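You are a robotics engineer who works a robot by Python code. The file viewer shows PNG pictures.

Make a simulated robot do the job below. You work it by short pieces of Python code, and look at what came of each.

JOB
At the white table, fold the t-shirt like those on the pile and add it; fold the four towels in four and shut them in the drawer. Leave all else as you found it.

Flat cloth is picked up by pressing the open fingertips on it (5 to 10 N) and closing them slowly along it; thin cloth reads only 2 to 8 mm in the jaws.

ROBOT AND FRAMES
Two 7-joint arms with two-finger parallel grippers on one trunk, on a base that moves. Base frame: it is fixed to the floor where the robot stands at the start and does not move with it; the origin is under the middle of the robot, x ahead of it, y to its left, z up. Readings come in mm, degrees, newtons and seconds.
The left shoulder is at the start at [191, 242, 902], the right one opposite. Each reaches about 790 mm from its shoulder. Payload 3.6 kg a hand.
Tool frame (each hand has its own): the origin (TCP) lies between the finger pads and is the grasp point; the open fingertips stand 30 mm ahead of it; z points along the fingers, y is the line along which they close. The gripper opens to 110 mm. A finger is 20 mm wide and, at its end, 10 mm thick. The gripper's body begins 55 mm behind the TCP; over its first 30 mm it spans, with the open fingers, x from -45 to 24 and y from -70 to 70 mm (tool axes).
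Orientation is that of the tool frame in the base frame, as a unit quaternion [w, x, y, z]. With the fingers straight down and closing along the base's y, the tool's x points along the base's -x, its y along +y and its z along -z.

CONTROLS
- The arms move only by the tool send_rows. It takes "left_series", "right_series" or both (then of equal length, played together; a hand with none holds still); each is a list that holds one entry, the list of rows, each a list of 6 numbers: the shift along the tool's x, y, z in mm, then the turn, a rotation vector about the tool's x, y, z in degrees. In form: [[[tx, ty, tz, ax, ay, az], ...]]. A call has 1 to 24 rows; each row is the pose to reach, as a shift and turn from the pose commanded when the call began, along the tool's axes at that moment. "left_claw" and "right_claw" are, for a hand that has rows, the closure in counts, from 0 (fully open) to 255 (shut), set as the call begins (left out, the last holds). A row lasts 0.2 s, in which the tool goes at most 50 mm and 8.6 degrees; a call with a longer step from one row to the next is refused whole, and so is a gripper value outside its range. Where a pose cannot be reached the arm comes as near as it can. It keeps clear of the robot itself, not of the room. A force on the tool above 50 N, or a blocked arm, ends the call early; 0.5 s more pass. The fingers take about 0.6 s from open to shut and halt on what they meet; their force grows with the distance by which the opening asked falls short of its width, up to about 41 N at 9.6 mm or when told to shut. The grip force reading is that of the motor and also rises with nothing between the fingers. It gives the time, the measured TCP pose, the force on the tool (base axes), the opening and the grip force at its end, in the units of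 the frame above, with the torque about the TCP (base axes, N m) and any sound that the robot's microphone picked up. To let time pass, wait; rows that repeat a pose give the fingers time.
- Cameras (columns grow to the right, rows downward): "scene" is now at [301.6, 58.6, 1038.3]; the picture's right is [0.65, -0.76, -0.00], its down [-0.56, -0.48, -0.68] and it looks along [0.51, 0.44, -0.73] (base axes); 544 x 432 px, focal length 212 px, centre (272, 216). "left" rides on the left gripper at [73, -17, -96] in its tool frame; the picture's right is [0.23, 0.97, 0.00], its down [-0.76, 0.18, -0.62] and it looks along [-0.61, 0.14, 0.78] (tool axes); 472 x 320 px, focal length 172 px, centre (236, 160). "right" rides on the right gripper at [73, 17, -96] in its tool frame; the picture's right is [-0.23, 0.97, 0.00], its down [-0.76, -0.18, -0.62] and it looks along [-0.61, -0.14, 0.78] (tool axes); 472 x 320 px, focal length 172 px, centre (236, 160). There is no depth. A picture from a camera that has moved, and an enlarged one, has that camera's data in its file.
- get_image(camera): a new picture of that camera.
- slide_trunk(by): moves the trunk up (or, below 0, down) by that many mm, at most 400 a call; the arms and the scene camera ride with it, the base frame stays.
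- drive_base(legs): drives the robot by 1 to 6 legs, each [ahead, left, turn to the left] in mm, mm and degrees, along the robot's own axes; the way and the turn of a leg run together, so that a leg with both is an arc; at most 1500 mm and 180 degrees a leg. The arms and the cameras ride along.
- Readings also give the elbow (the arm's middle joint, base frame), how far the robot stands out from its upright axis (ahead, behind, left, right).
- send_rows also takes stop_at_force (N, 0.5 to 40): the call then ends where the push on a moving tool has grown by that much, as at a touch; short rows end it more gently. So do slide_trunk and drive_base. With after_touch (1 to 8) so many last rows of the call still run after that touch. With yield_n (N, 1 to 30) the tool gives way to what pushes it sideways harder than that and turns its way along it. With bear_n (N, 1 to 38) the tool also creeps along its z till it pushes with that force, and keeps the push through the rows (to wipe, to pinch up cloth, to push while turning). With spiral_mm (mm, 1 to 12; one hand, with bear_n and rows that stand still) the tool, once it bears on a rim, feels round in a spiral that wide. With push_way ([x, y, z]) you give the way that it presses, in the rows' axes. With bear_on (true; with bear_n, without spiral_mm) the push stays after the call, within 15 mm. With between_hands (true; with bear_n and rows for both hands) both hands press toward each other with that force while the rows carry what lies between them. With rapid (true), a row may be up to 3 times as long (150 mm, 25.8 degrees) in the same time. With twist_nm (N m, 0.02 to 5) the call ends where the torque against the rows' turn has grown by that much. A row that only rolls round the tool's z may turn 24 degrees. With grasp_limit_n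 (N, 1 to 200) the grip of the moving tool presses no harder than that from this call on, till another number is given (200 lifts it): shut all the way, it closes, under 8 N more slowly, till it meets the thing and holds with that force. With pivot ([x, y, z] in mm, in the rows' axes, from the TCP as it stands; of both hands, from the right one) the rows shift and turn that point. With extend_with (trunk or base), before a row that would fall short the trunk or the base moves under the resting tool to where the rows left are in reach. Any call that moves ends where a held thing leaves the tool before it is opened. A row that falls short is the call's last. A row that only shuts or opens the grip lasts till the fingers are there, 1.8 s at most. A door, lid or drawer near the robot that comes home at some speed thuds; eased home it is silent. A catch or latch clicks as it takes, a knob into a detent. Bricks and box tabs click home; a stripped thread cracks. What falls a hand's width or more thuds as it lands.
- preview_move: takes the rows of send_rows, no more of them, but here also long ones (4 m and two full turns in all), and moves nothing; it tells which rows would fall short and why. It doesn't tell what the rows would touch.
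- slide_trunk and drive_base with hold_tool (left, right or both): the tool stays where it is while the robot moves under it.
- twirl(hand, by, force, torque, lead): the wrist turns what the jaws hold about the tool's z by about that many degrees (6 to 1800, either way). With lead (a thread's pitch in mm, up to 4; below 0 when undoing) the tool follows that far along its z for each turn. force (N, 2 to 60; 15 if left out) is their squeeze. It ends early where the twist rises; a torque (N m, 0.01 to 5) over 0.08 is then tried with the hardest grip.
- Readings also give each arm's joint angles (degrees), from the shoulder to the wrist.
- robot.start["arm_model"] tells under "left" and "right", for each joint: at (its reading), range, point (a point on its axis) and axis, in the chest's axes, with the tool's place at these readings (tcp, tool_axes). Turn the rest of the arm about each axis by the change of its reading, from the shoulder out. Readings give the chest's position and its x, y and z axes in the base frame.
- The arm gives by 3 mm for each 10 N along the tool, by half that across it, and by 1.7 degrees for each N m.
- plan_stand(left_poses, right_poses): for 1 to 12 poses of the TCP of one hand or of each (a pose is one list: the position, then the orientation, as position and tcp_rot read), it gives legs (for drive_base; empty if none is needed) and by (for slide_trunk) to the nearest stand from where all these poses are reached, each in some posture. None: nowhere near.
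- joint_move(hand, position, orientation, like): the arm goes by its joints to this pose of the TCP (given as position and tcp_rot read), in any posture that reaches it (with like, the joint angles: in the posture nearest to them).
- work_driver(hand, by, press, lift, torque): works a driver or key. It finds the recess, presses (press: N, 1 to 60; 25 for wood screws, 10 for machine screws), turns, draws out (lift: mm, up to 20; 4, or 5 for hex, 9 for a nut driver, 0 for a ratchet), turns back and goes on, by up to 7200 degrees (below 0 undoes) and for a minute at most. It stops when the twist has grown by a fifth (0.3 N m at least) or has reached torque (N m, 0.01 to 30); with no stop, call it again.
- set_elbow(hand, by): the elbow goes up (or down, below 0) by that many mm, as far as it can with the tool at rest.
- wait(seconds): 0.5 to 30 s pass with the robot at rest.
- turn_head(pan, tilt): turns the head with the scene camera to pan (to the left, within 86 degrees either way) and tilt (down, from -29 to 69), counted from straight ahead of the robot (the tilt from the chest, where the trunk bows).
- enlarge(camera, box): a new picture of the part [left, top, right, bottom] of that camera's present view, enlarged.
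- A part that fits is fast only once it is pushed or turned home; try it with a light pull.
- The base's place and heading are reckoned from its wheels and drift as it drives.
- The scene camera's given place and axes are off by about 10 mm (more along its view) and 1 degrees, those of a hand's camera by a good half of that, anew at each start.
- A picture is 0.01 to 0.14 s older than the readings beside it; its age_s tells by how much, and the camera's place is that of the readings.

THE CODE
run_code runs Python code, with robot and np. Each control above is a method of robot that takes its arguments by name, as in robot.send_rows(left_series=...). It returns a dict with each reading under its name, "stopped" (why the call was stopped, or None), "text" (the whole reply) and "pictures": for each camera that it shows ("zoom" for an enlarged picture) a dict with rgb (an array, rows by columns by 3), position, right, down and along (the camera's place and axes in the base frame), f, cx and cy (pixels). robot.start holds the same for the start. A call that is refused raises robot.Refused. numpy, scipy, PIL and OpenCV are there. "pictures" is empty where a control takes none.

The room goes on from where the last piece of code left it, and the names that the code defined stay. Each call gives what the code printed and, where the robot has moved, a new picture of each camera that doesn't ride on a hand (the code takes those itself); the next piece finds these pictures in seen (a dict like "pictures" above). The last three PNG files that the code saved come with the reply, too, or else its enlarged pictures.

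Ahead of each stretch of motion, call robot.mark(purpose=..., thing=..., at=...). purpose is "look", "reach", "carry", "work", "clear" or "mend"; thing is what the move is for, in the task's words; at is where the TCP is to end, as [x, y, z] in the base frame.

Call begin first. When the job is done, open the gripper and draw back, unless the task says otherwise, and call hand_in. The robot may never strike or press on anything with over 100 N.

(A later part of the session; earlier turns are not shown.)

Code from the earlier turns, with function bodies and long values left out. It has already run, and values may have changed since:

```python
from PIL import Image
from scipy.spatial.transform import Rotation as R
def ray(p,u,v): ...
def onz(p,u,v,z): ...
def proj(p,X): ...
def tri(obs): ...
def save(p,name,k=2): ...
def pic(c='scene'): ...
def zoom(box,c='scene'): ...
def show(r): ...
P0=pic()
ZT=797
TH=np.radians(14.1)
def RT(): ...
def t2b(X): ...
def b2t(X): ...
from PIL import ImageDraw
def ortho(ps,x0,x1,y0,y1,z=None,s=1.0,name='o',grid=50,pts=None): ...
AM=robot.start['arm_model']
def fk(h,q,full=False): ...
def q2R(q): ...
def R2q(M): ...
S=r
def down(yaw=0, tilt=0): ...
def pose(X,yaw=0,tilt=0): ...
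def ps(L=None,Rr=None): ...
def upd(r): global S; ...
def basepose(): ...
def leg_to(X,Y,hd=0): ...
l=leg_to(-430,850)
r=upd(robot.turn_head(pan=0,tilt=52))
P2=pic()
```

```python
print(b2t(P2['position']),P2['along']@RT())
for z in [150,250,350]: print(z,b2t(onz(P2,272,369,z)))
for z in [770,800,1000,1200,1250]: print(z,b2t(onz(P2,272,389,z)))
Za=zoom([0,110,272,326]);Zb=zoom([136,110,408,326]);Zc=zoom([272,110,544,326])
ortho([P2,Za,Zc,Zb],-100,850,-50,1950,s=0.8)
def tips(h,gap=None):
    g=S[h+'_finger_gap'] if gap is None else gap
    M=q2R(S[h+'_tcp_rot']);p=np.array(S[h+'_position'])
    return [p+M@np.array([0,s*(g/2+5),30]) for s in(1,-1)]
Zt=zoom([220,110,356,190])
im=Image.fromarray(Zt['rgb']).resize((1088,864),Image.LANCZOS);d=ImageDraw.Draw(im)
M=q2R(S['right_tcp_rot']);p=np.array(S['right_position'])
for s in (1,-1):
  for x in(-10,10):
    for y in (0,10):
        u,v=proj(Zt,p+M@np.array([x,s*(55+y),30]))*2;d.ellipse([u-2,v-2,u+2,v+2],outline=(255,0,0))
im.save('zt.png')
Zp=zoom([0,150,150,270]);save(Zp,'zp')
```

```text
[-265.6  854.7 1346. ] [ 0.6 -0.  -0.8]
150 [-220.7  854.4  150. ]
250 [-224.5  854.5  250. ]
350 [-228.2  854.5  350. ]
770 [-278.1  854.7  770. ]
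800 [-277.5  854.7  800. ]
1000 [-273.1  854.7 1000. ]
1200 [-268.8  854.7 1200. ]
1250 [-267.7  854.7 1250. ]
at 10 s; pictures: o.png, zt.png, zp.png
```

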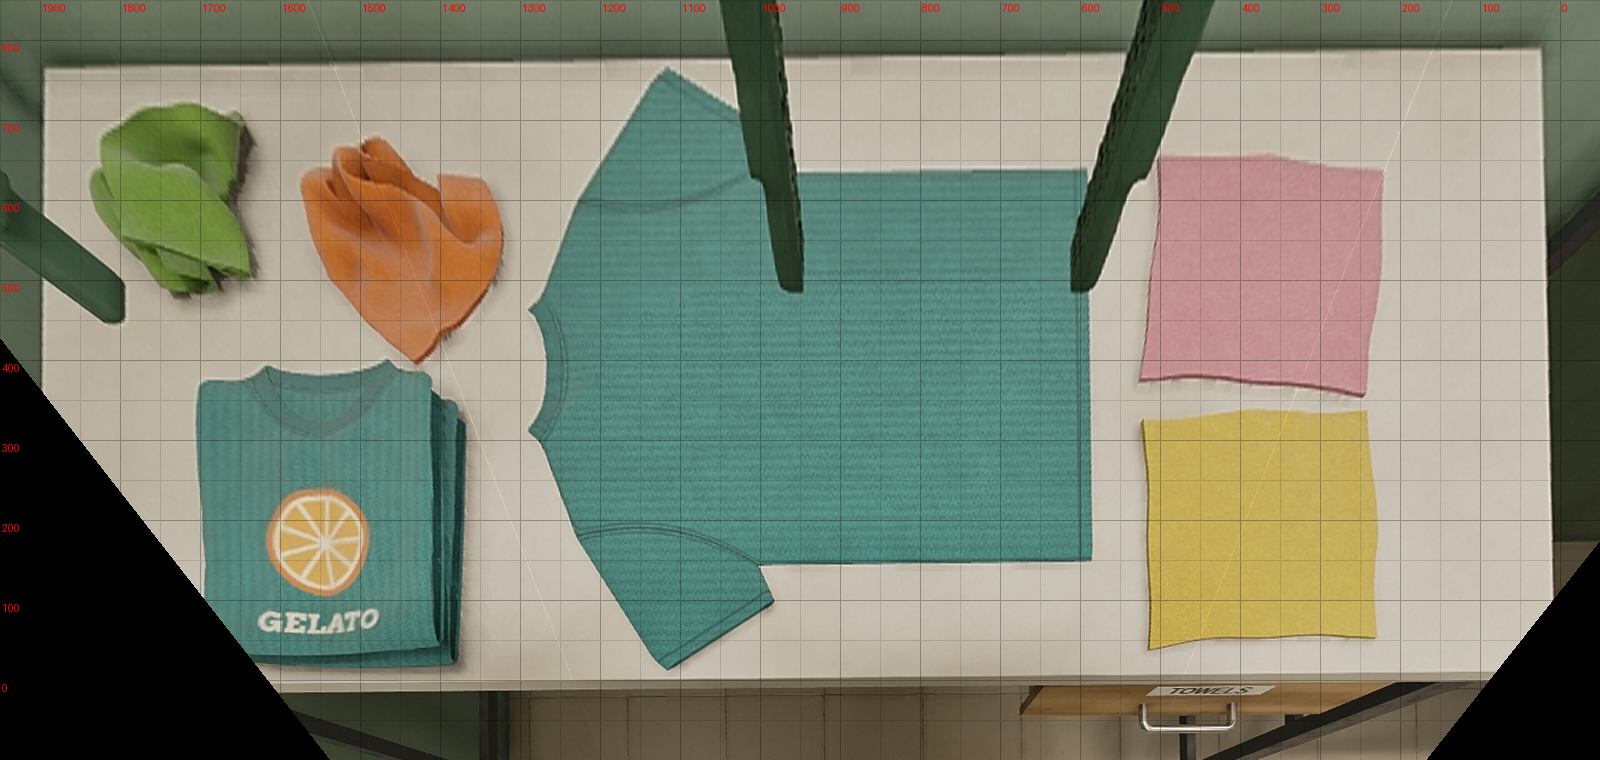

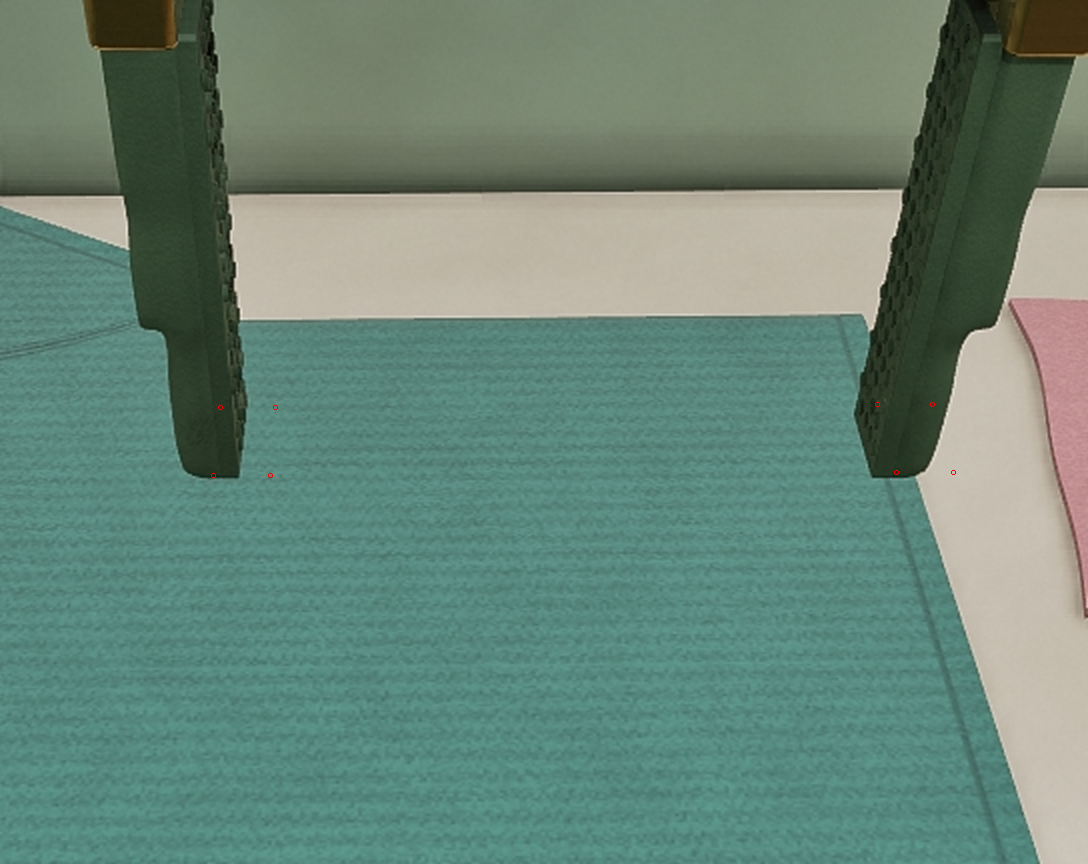

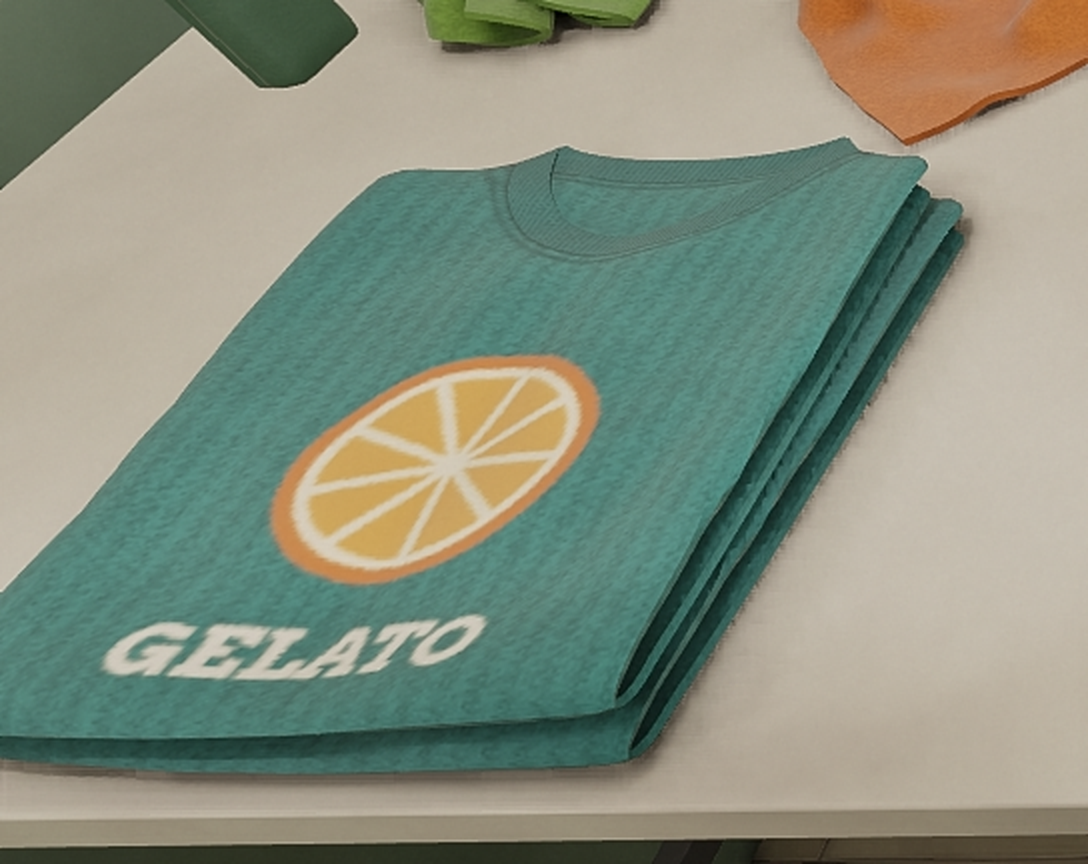

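```python
from scipy.spatial.transform import Slerp
from scipy.interpolate import PchipInterpolator
HN={'L':'left','R':'right'}
def cur(h):
    # fingertip-centre position and orientation in table axes
    M=RT().T@q2R(S[h+'_tcp_rot']);return b2t(S[h+'_position'])+M[:,2]*30,M
def ori(yaw=0,tilt=0,lean=(0,0)):
    # lean: extra tilt of the fingers toward table +X, +Y (deg)
    return R.from_rotvec(np.radians([lean[1],-lean[0],0])).as_matrix()@down(yaw,tilt)
def W(x,y,h,M): return (np.array([x,y,ZT+h],float),M)
def rowsof(h,poses,start=None):
    p0,M0=cur(h) if start is None else start
    t0=p0-M0[:,2]*30;out=[]
    for p,M in poses:
        t=p-M[:,2]*30
        out.append([float(v) for v in list(M0.T@(t-t0))+list(np.degrees(R.from_matrix(M0.T@M).as_rotvec()))])
    return out
def path(wps,v=40,w=7.5,smooth=True,ease=True):
    # wps: {hand:[(p,M),...]} equal lengths; returns {hand:[poses]}
    hs=list(wps);full={h:[cur(h)]+list(wps[h]) for h in hs};n=len(full[hs[0]])
    def cost(a,b):
        ta=a[0]-a[1][:,2]*30;tb=b[0]-b[1][:,2]*30
        return max(np.linalg.norm(ta-tb)/v,np.linalg.norm(a[0]-b[0])/v,np.degrees(R.from_matrix(a[1].T@b[1]).magnitude())/w,1e-3)
    s=np.concatenate([[0],np.cumsum([max(cost(full[h][i],full[h][i+1]) for h in hs) for i in range(n-1)])])
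    u=np.linspace(0,s[-1],400);dense={}
    for h in hs:
        P=np.array([a[0] for a in full[h]])
        Pd=PchipInterpolator(s,P)(u) if smooth and n>2 else np.stack([np.interp(u,s,P[:,k]) for k in range(3)],1)
        Md=Slerp(s,R.from_matrix([a[1] for a in full[h]]))(np.clip(u,0,s[-1])).as_matrix()
        dense[h]=list(zip(Pd,Md))
    c=np.concatenate([[0],np.cumsum([max(cost(dense[h][i],dense[h][i+1]) for h in hs) for i in range(399)])])
    tot=c[-1]-(0 if c[-1]>0.5 else 0)
    N=max(1,int(np.ceil(tot+(1 if ease and tot>1.5 else 0))))
    st=np.ones(N)
    if ease and N>2: st[0]=0.55;st[-1]=0.45
    cs=np.cumsum(st)/st.sum()*c[-1]
    idx=np.clip(np.round(np.interp(cs,c,np.arange(400))).astype(int),0,399)
    return {h:[dense[h][i] for i in idx] for h in hs}
def cl(gap): return int(np.clip(round(255*(1-gap/110)),0,255))
def mk(L,Rr):
    d={}
    if L is not None:d['left']=L if isinstance(L,list) else [L]
    if Rr is not None:d['right']=Rr if isinstance(Rr,list) else [Rr]
    return d
def prev(L=None,Rr=None):
    d=mk(L,Rr);a=robot.preview_move(**{h+'_series':[rowsof(h,d[h])] for h in d});print(a['text']);return a
def st():
    for h in['left','right']:
        p,M=cur(h);print(h,'tip',p-[0,0,ZT],'z',np.round(M[:,2]*100),'y',np.round(M[:,1]*100),'F',np.array(S[h+'_wrist_force'])@RT(),'gap',S[h+'_finger_gap'],'gf',S[h+'_grasp_force'],'q',np.round(S[h+'_joint angles']),'elb',np.round(b2t(S[h+'_elbow'])))
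    print('base',basepose(),'t',S['t'],'stopped',S['stopped'])
def go(L=None,Rr=None,gl=None,gr=None,v=40,w=7.5,hold=0,smooth=True,check=True,**kw):
    d=mk(L,Rr);P=path(d,v,w,smooth)
    for h in P:P[h]+= [P[h][-1]]*hold
    N=len(next(iter(P.values())));nc=int(np.ceil(N/24));k=int(np.ceil(N/nc))
    for i in range(0,N,k):
        a={h+'_series':[rowsof(h,P[h][i:i+k])] for h in P}
        if i==0:
            if gl is not None:a['left_claw']=cl(gl)
            if gr is not None:a['right_claw']=cl(gr)
        r=upd(robot.send_rows(**a,**kw))
        err=max(np.linalg.norm(cur(h)[0]-P[h][i:i+k][-1][0]) for h in P)
        if r['stopped'] or err>8:
            print('!! stopped',r['stopped'],'err',err);print([l for l in r['text'].split('\n') if not any(l.startswith(x) for x in('left_','right_','chest','head','stands','trunk','robot x'))]);
            if check and 'stop_at_force' not in kw: st();raise RuntimeError('move fell short')
            break
    return r
def mark(p,thing,X): robot.mark(purpose=p,thing=thing,at=[float(x) for x in t2b([X[0],X[1],ZT+X[2]+30])])
st()
for yl,yr in[(-90,90),(90,-90),(0,0)]:
    print('----',yl,yr)
    prev([W(55,1110,40,ori(yl)),W(55,1110,0,ori(yl)),W(-150,1110,15,ori(yl)),W(30,1110,170,ori(yl)),W(130,1110,120,ori(yl))],
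     [W(180,600,40,ori(yr)),W(180,600,0,ori(yr)),W(-30,600,15,ori(yr)),W(30,600,70,ori(yr)),W(80,600,40,ori(yr))])
```

```text
left tip [  -0.9 1264.7  349.1] z [   0.    0. -100.] y [ -0. 100.   0.] F [-0.1  0.  -0.4] gap 109.9 gf 0.0 q [ -4. 136.   6. 103. 160. -88.  39.] elb [-281. 1310. 1426.]
right tip [ -5.3 824.5 366.8] z [   1.   -0. -100.] y [ -0. 100.  -0.] F [-0.1  0.2  0. ] gap 109.9 gf 0.0 q [ 130.   17.  -98.   97.  -93.  108. -138.] elb [ -96.  549. 1373.]
base [-418.6  855.1   -0.1] t 9.8 stopped None
---- -90 90
left hand would fall short: row 2, 3 (row 2: joint 1, 2 at its end (1 is at the shoulder); short by 34.0 mm and 0.0 degrees; another posture of the arm reaches the last pose; with extend_with the robot looks for a place from which the rows are in reach)
right hand would fall short: row 1, 2, 3, 4, 5 (row 1: joint 7 at its end (1 is at the shoulder); short by 287.0 mm and 59.0 degrees; another posture of the arm reaches the last pose; with extend_with the robot looks for a place from which the rows are in reach)
---- 90 -90
left hand would fall short: row 2, 3, 4 (row 2: joint 1, 2 at its end (1 is at the shoulder); short by 34.0 mm and 0.0 degrees; another posture of the arm reaches the last pose; with extend_with the robot looks for a place from which the rows are in reach)
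---- 0 0
left hand would fall short: row 2, 3 (row 2: joint 1, 2 at its end (1 is at the shoulder); short by 34.0 mm and 0.0 degrees; another posture of the arm reaches the last pose; with extend_with the robot looks for a place from which the rows are in reach)
right hand would fall short: row 2 (row 2: joint 7 at its end (1 is at the shoulder); short by 19.0 mm and 0.0 degrees; another posture of the arm reaches the last pose; with extend_with the robot looks for a place from which the rows are in reach)
at 10 s; pictures: scene
```

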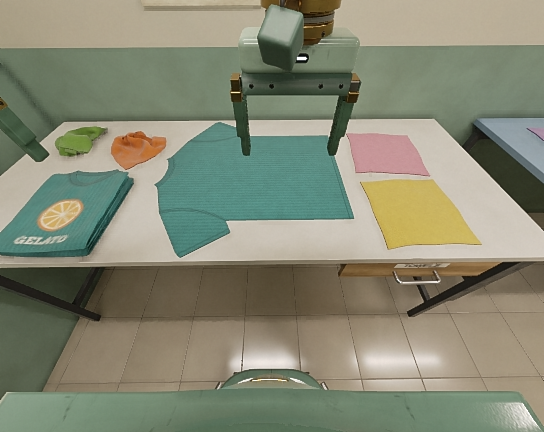

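```python
from scipy.optimize import least_squares
def chestT():
    return b2t(S['chest position']),RT().T@np.array(S['chest axes']).T
def ik(h,pose_,q0,ch=None,wm=0.0,iters=60):
    cp,cM=chestT() if ch is None else ch
    p,M=pose_;T=cM.T@(p-M[:,2]*30-cp);Mo=cM.T@M
    rg=np.array(AM[h]['range']);lo=rg[:,0]+3;hi=rg[:,1]-3;mid=rg.mean(1);half=(rg[:,1]-rg[:,0])/2
    q=np.clip(np.array(q0,float),lo,hi)
    for it in range(iters):
        t,Ro,pts,axs=fk(h,q,True)
        e=np.concatenate([T-t,200*R.from_matrix(Mo@Ro.T).as_rotvec()])
        J=np.concatenate([np.cross(axs,t-pts).T,200*axs.T])
        Ji=J.T@np.linalg.inv(J@J.T+25*np.eye(6))
        dq=Ji@e
        if wm and it<iters-8:
            x=(q-mid)/half;g=-wm*np.sign(x)*np.abs(x)**5
            dq+=(np.eye(7)-np.linalg.pinv(J)@J)@g
        dq=np.degrees(dq);dq*=min(1,15/max(1e-9,np.abs(dq).max()))
        q=np.clip(q+dq,lo,hi)
        if not wm and np.linalg.norm(e)<0.3:break
    t,Ro,pts,axs=fk(h,q,True)
    e=np.linalg.norm(np.concatenate([T-t,200*R.from_matrix(Mo@Ro.T).as_rotvec()]))
    return q,e,cM@pts[3]+cp,np.minimum(q-rg[:,0],rg[:,1]-q).min()
rng=np.random.default_rng(0)
def sols(h,pose_,n=40,ch=None):
    rg=np.array(AM[h]['range']);out=[]
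    for i in range(n):
        q,e,el,m=ik(h,pose_,rng.uniform(rg[:,0],rg[:,1]),ch,wm=0.3,iters=80)
        if e<2 and not any(np.abs(q-o[0]).max()<25 for o in out): out.append((q,e,el,m))
    return sorted(out,key=lambda o:-o[3])
for h,y in[('left',1100),('right',610)]:
    for yaw in[-90,0,90]:
        print(h,yaw)
        for o in sols(h,W(55,y,0,ori(yaw)),25): print('  ',np.round(o[0]),'elb',np.round(o[2]),'m',round(o[3]))
```

```text
left -90
   [ 64.  45. -78.  94.  95. -95. -12.] elb [-148. 1296. 1081.] m 50
   [  79.   45. -100.   94. -129.   82.  120.] elb [-126. 1297. 1128.] m 35
   [ 29. -12.  14.  94. 103. 147.  16.] elb [-215. 1036.  934.] m 11
left 0
   [ 60.  44. -72.  94.  94. -99.  78.] elb [-154. 1293. 1068.] m 50
   [  89.   43. -115.   94. -119.   71. -144.] elb [-110. 1288. 1162.] m 28
   [ 29. -14.  15.  94. 102. 146. 105.] elb [-214. 1029.  936.] m 9
   [  29.  -14.   16.   94.   38. -145.   41.] elb [-213. 1026.  937.] m 9
left 90
   [  83.   45. -105.   94. -125.   78.  -58.] elb [-120. 1294. 1141.] m 39
   [  29.   15.  -15.   94.  143.  145. -131.] elb [-214. 1170.  937.] m 19
   [ 72.  46. -89.  94.  96. -88. 168.] elb [-137. 1298. 1105.] m 4
   [  31.  -19.   22.   94.   27. -140.  121.] elb [-208. 1002.  947.] m 4
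right -90
   [  83.   44. -105.   94. -125.   78.  -58.] elb [-121.  416. 1140.] m 39
   [  29.   14.  -15.   94.  142.  145. -132.] elb [-215.  543.  937.] m 19
   [  31.  -19.   21.   94.   27. -140.  122.] elb [-209.  706.  947.] m 4
right 0
   [  55.   42.  -66.   94.   93. -104.   78.] elb [-163.  422. 1051.] m 50
   [  89.   42. -115.   94. -119.   71. -145.] elb [-111.  422. 1162.] m 27
   [  28.  -10.   10.   94.   47. -148.   49.] elb [-217.  660.  931.] m 13
   [ 29. -14.  14.  94. 102. 146. 105.] elb [-214.  679.  936.] m 9
right 90
   [ 62.  44. -75.  94.  94. -98. -12.] elb [-153.  416. 1072.] m 50
   [  79.   44. -100.   94. -129.   81.  120.] elb [-127.  414. 1128.] m 35
   [  28.   -7.    7.   94.   52. -150.  -37.] elb [-218.  647.  929.] m 14
   [ 29. -12.  13.  94. 104. 147.  16.] elb [-215.  671.  934.] m 11
at 10 s; pictures: none, as the robot has not moved
```

```python
QA=np.array([64,45,-78,94,95,-95,-12.])
def chk(h,wps,q0=None,ch=None,base=None):
    q=np.array(S[h+'_joint angles']) if q0 is None else q0
    if base is not None:
        cp,cM=chestT() if ch is None else ch
        ch=(cp+np.array([base[0]-basepose()[0],base[1]-basepose()[1],0]),cM)
    for w_ in wps:
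        q,e,el,m=ik(h,w_,q,ch,wm=0.15,iters=70);print(h,np.round(w_[0]-[0,0,ZT]),'e',round(e),'m',round(m),np.round(q),'elb',np.round(el))
    return q
chk('left',[W(55,1110,110,ori(-90)),W(55,1110,0,ori(-90)),W(-160,1110,15,ori(-90)),W(30,1110,170,ori(-90))],QA)
chk('left',[W(30,1110,170,ori(-90)),W(220,1110,20,ori(-90,0,(-45,0)))],QA,base=(-220,855))
chk('right',[W(180,600,110,ori(90)),W(180,600,0,ori(90)),W(-30,600,15,ori(90)),W(30,600,70,ori(90))],QA)
chk('right',[W(30,600,70,ori(90)),W(110,600,20,ori(90,0,(-45,0)))],QA,base=(-220,855))
def jm(h,w_,like=QA):
    p,M=w_;q,e,el,m=ik(h,w_,like,wm=0.15,iters=70)
    return upd(robot.joint_move(hand=h,position=[float(x) for x in t2b(p-M[:,2]*30)],orientation=R2q(RT()@M),like=[float(x) for x in q]))
mark('reach','t-shirt',[55,1110,100]);r=jm('left',W(55,1110,100,ori(-90)))
mark('reach','t-shirt',[180,605,100]);r=jm('right',W(180,605,100,ori(90)))
st()
P3=pic();save(P3,'scene')
PL=pic('left');PR=pic('right');save(PL,'left');save(PR,'right')
```

```text
left [  55. 1110.  110.] e 0 m 40 [  81.   51.  -83.  104.  112. -105.   -4.] elb [-142. 1321. 1150.]
left [  55. 1110.    0.] e 0 m 50 [ 64.  46. -78.  94.  95. -95. -13.] elb [-152. 1301. 1083.]
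left [-160. 1110.   15.] e 0 m 4 [ 45.  68. -79. 140.  78. -97.  13.] elb [-259. 1374. 1097.]
left [  30. 1110.  170.] e 0 m 32 [  92.   55.  -87.  112.  122. -109.    2.] elb [-151. 1335. 1191.]
left [  30. 1110.  170.] e 94 m 3 [  82.   78.  -81.  141.  119. -110.   24.] elb [ -62. 1395. 1188.]
left [ 220. 1110.   20.] e 0 m 11 [  74.   22.  -91.   42.  153. -141.  -13.] elb [ 120. 1184. 1087.]
right [180. 600. 110.] e 0 m 53 [  81.   30.  -74.   63.  109. -109.  -24.] elb [ -82.  478. 1135.]
right [180. 600.   0.] e 0 m 46 [ 68.  23. -66.  50.  92. -98. -37.] elb [ -90.  514. 1074.]
right [-30. 600.  15.] e 0 m 29 [ 57.  56. -76. 115.  92. -99.  -1.] elb [-199.  371. 1085.]
right [ 30. 600.  70.] e 0 m 37 [  72.   52.  -80.  107.  104. -102.   -4.] elb [-160.  384. 1122.]
right [ 30. 600.  70.] e 49 m 3 [  55.   72.  -80.  141.   89. -103.   19.] elb [ -61.  326. 1127.]
right [110. 600.  20.] e 0 m 18 [  73.   41.  -98.   84.  146. -121.   -6.] elb [  72.  427. 1101.]
left tip [  55.2 1110.3   99.9] z [   0.    0. -100.] y [100.   0.   0.] F [-0.2  0.1 -0.3] gap 109.9 gf 0.0 q [  79.   51.  -82.  103.  110. -104.   -5.] elb [-144. 1319. 1142.]
right tip [180.2 604.9  99.9] z [   0.   -0. -100.] y [-100.    0.   -0.] F [-0.3  0.2  0.4] gap 109.9 gf 0.1 q [  79.   30.  -73.   63.  107. -109.  -24.] elb [ -82.  481. 1127.]
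base [-418.6  855.1   -0.1] t 17.6 stopped None
at 18 s; pictures: scene, scene.png, left.png, right.png
```

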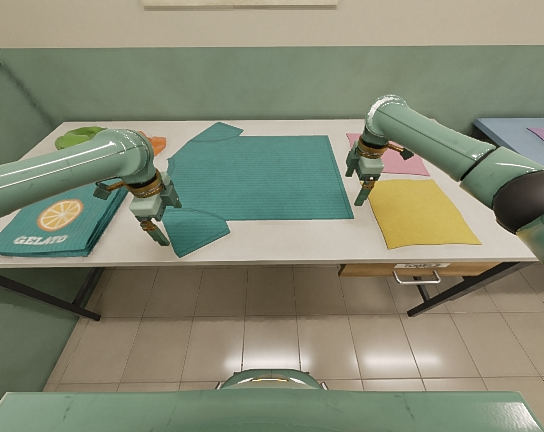

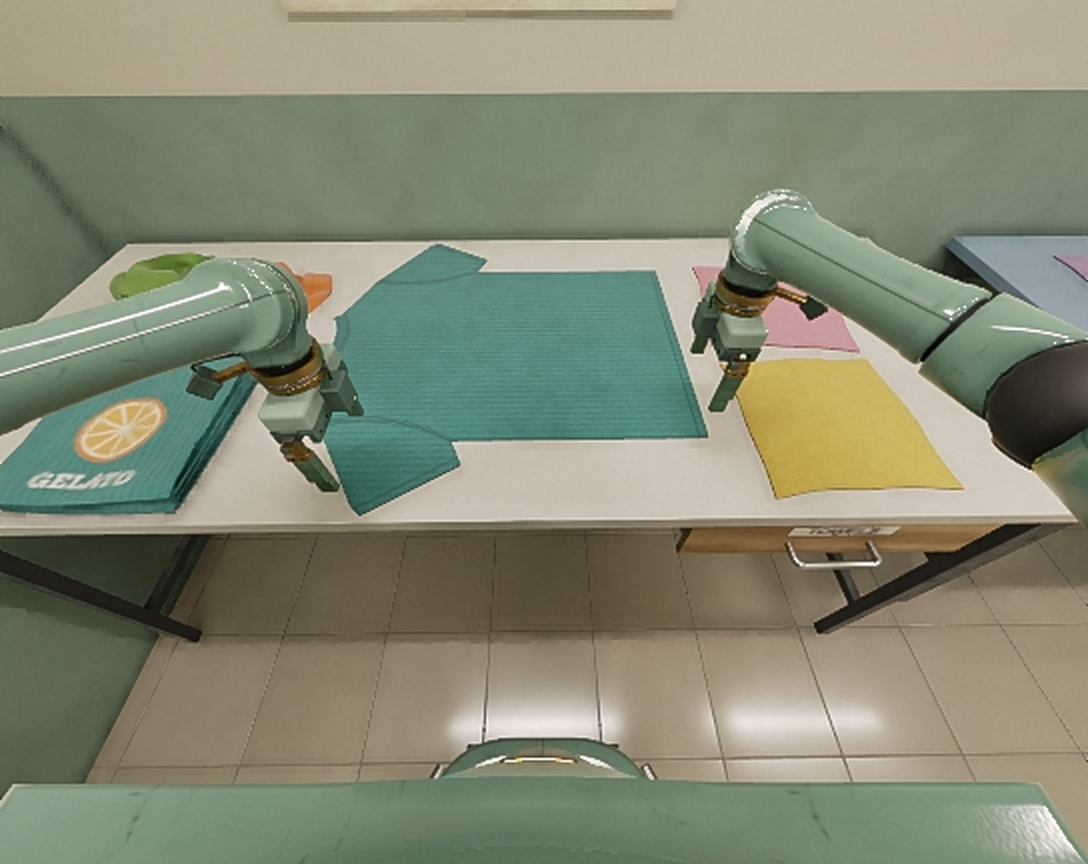

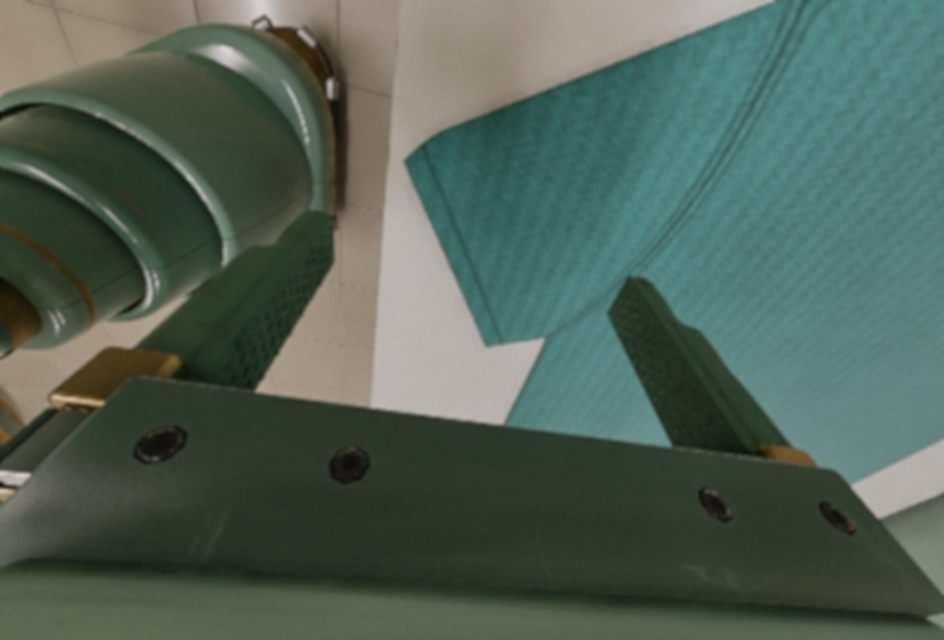

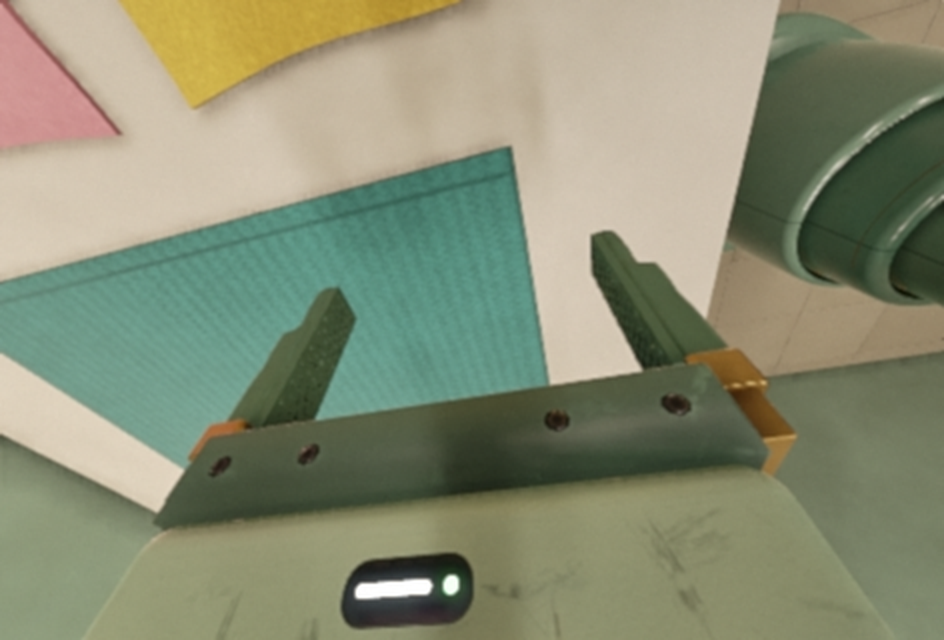

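```python
def tipcorners(h):
    M=q2R(S[h+'_tcp_rot']);p=np.array(S[h+'_position']);g=S[h+'_finger_gap']
    return {(s,x,y):p+M@np.array([x,s*(g/2+y),30]) for s in(1,-1) for x in(-10,10) for y in(0,10)}
def overlay(p,pts,name,k=2):
    im=Image.fromarray(p['rgb']);im=im.resize((im.width*k,im.height*k),Image.LANCZOS);d=ImageDraw.Draw(im)
    for key,X in pts.items():
        u,v=proj(p,X)*k;d.ellipse([u-2,v-2,u+2,v+2],outline=(255,0,0));d.text((u+4,v),str(key),fill=(255,255,0))
    im.save(name+'.png')
ZL3=zoom([130,190,220,262]);overlay(ZL3,tipcorners('left'),'zl')
ZR3=zoom([315,155,405,227]);overlay(ZR3,tipcorners('right'),'zr')
a=ortho(PL,-30,220,950,1250,s=2.5,name='ol');b=ortho(PR,100,350,480,780,s=2.5,name='or')
im=Image.new('RGB',(1500,625));im.paste(Image.open('ol.png'),(0,0));im.paste(Image.open('or.png'),(750,0));im.save('both.png')
import os;os.remove('ol.png');os.remove('or.png')
```

```text
at 18 s; pictures: zl.png, zr.png, both.png
```

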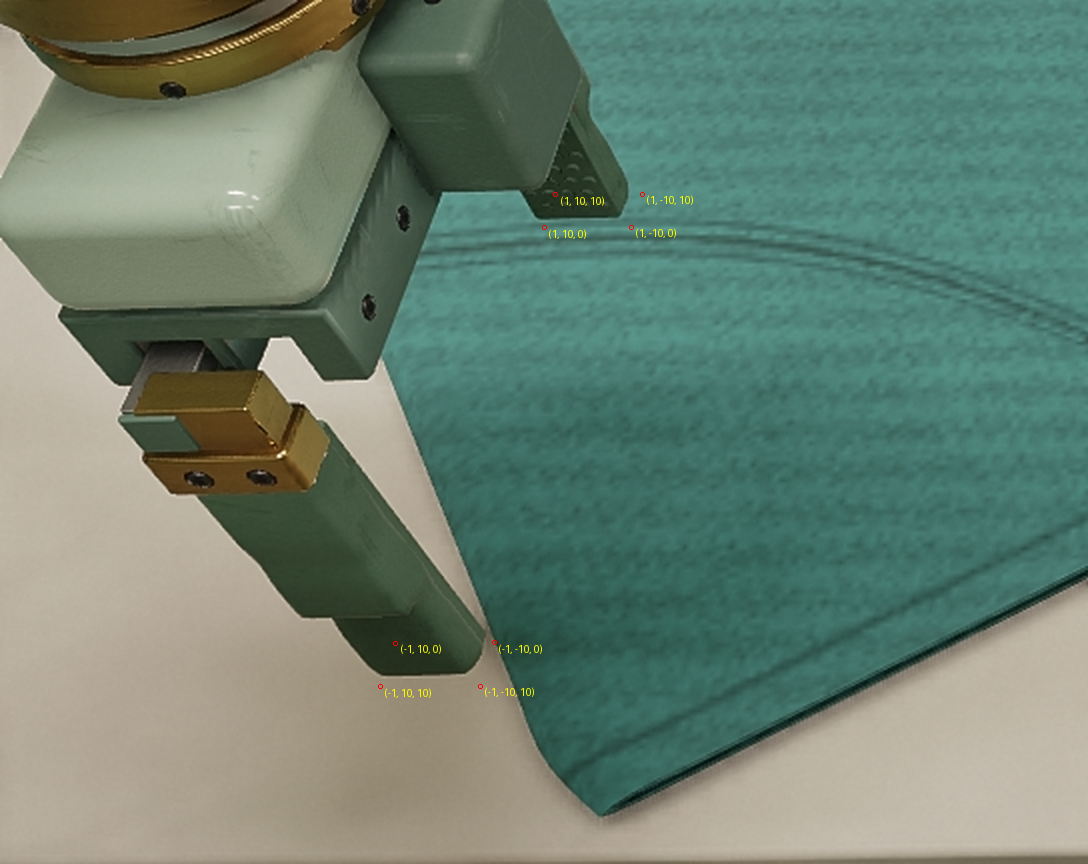

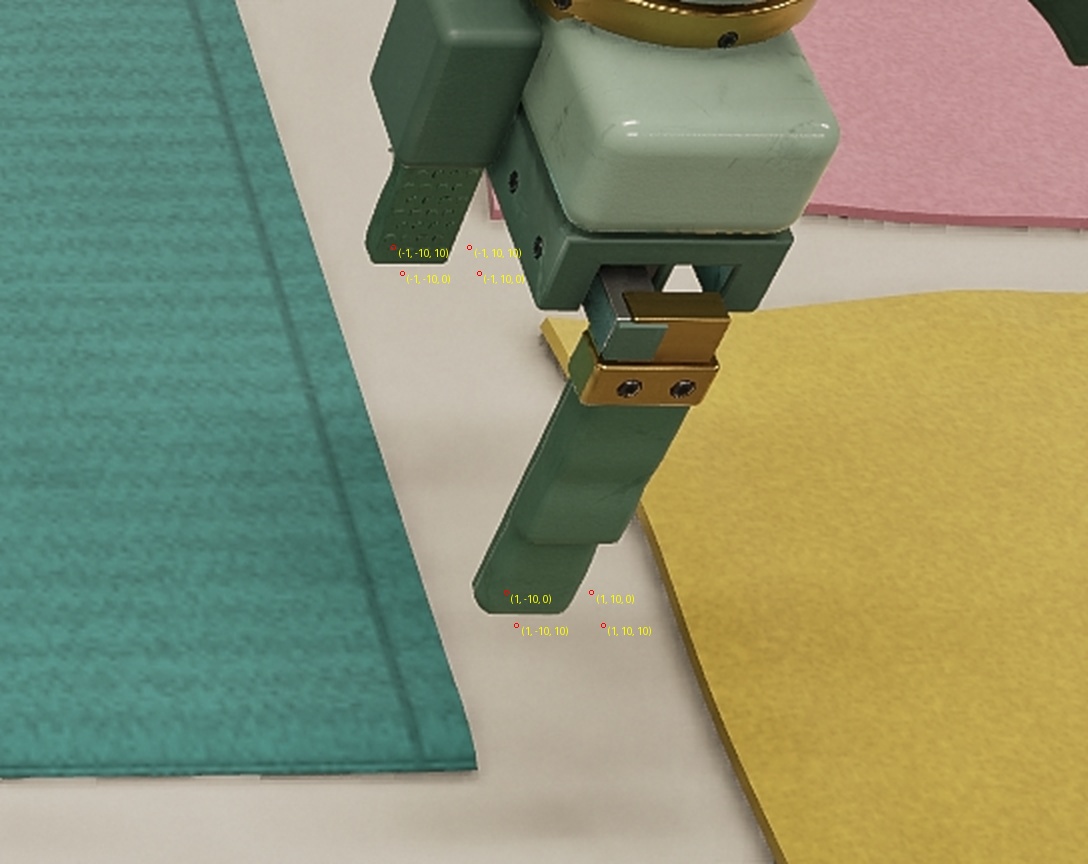

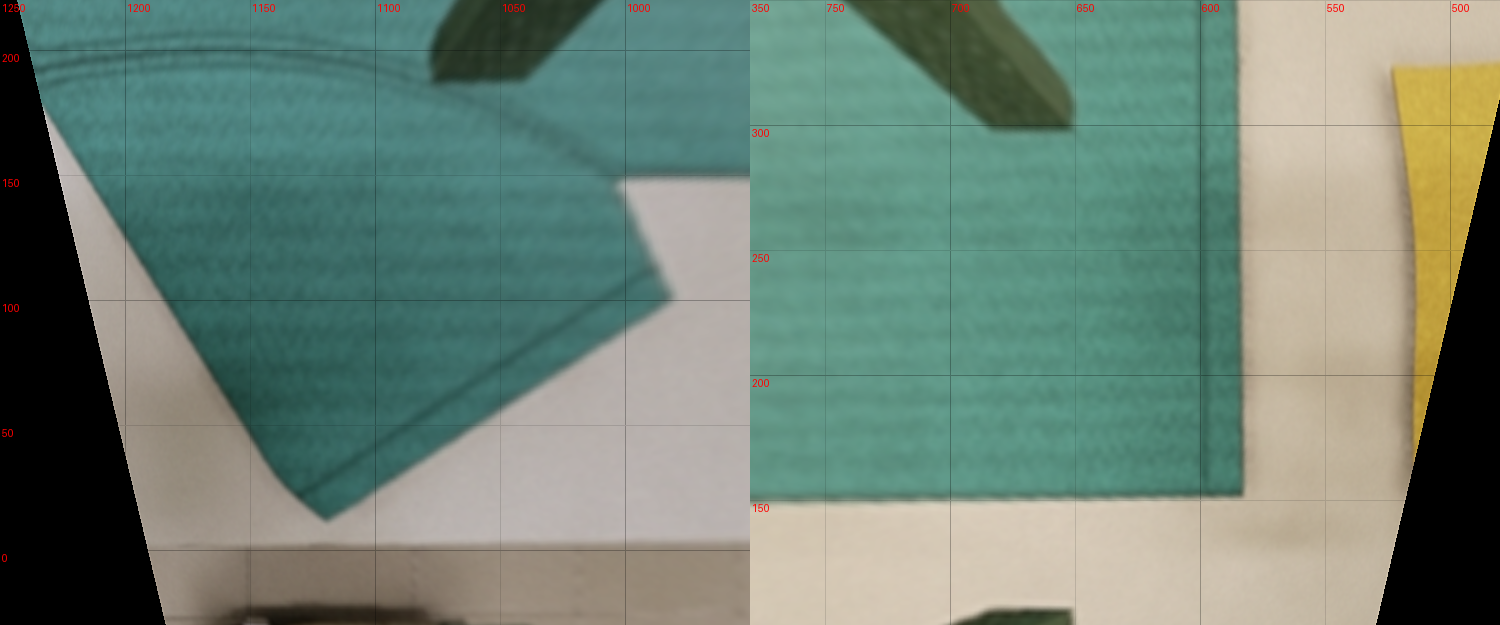

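```python
ZERO=[0.]*6
def still(hs,n=3,**kw):
    a={h+'_series':[[ZERO]*n] for h in hs};return upd(robot.send_rows(**a,**kw))
mark('reach','t-shirt',[57,1113,0])
go(W(57,1113,14,ori(-90)),W(183,602,14,ori(90)),gl=36,gr=36,v=30)
st()
r=still(['left','right'],6,bear_n=7);st();print(r['text'])
PL=pic('left');PR=pic('right');save(PL,'left');save(PR,'right')
```

```text
left tip [  56.9 1112.3   14. ] z [  -0.   -0. -100.] y [100.  -0.  -0.] F [-0.3  0.1 -0.2] gap 35.6 gf 0.1 q [ 68.  48. -82.  96.  97. -94. -13.] elb [-147. 1306. 1099.]
right tip [182.9 602.   14.3] z [  -0.   -0. -100.] y [-100.    0.    0.] F [-0.3 -0.   0.4] gap 35.6 gf 0.1 q [ 72.  24. -72.  52.  97. -97. -36.] elb [ -85.  508. 1088.]
base [-418.6  855.1   -0.1] t 19.6 stopped None
left tip [  56.9 1112.6    2.3] z [   0.   -0. -100.] y [100.  -0.   0.] F [-0.   0.2  8.2] gap 35.6 gf 0.1 q [ 67.  47. -82.  94.  96. -92. -14.] elb [-148. 1303. 1093.]
right tip [182.7 602.    1.6] z [   0.   -0. -100.] y [-100.    0.   -0.] F [0.3 0.  5.6] gap 35.6 gf 0.1 q [ 71.  23. -72.  49.  95. -95. -38.] elb [ -85.  514. 1083.]
base [-418.6  855.1   -0.1] t 21.2 stopped None
t: 21.2
left_position: [463.0, 1016.2, 829.3]
left_tcp_rot: [0.001, 0.616, 0.788, 0.001]
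left_wrist_force: [-0.1, 0.2, 8.2]
left_mean force: [0.21, -0.04, 1.33]
left_wrist_torque: [0.08, 0.02, 0.0]
left_finger_gap: 35.6
left_grasp_force: 0.1
left_joint angles: [66.9, 46.8, -82.0, 94.1, 95.6, -92.2, -14.2]
left_elbow: [217.9, 1150.9, 1093.1]
right_position: [709.4, 551.7, 828.6]
right_tcp_rot: [0.0, 0.788, -0.615, 0.001]
right_wrist_force: [0.3, 0.1, 5.6]
right_mean force: [-0.13, 0.18, 1.24]
right_wrist_torque: [-0.06, -0.06, 0.01]
right_finger_gap: 35.6
right_grasp_force: 0.1
right_joint angles: [70.6, 23.4, -71.7, 49.2, 95.4, -94.9, -37.6]
right_elbow: [471.1, 401.0, 1083.0]
left joints allow a turn about the tool's z of: [150.0, -180.0]
right joints allow a turn about the tool's z of: [210.0, -130.0]
trunk travel left (down, up): [-324.0, 439.0]
robot x, y, heading: [64.6, 650.7, 14.0]
stands out: [660.0, 300.0, 520.0, 410.0]
chest position: [108.0, 661.2, 1210.6]
chest axes: [[0.9631, 0.2377, -0.1265], [-0.2396, 0.9709, 0.0001], [0.1228, 0.0302, 0.992]]
head pan, tilt: [0.0, 52.0]
at 21 s; pictures: scene, left.png, right.png
```

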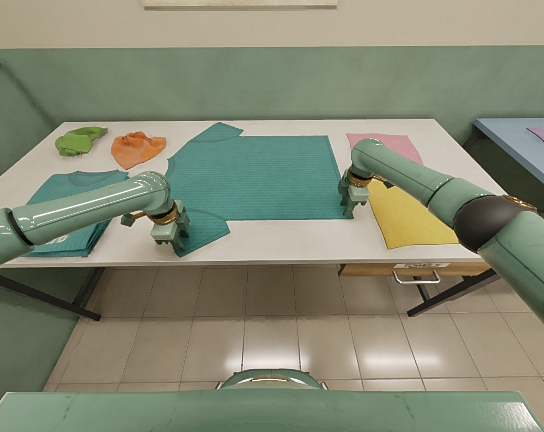

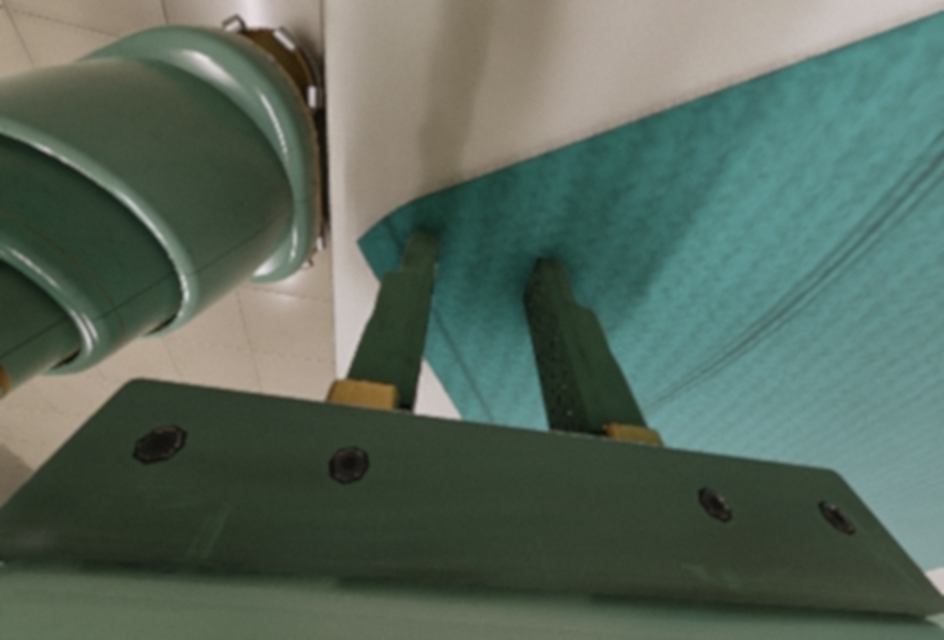

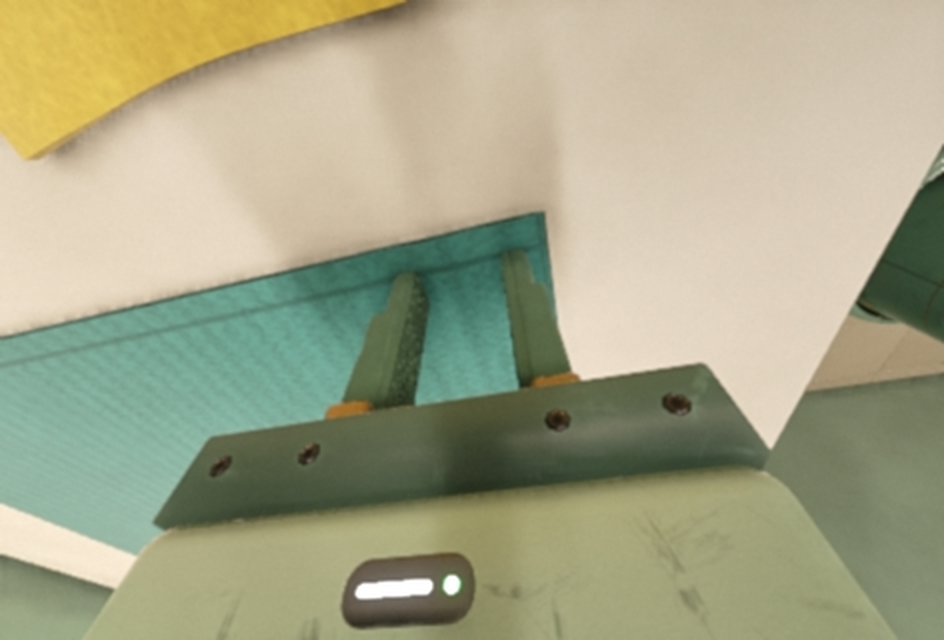

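```python
def hands(name='hands'):
    global PL,PR
    PL=pic('left');PR=pic('right')
    im=Image.new('RGB',(1416,480))
    im.paste(Image.fromarray(PL['rgb']).resize((708,480),Image.LANCZOS),(0,0));im.paste(Image.fromarray(PR['rgb']).resize((708,480),Image.LANCZOS),(708,0));im.save(name+'.png')
mark('work','t-shirt',[57,1113,0])
r=still(['left','right'],6,bear_n=7,left_claw=255,right_claw=255,grasp_limit_n=35);st()
hands()
save(zoom([150,200,240,272]),'zl');save(zoom([310,165,400,237]),'zr')
```

```text
left tip [  56.9 1112.5    2.4] z [   0.   -0. -100.] y [100.  -0.   0.] F [-0.9 -0.4  7.5] gap 2.5 gf 36.1 q [ 67.  47. -82.  94.  96. -92. -14.] elb [-148. 1303. 1093.]
right tip [183.  602.3   1.5] z [   0.   -0. -100.] y [-100.    0.   -0.] F [0.8 0.3 6.4] gap 3.9 gf 41.0 q [ 71.  23. -72.  49.  95. -95. -38.] elb [ -85.  514. 1083.]
base [-418.6  855.1   -0.1] t 23.4 stopped None
at 23 s; pictures: scene, hands.png, zl.png, zr.png
```

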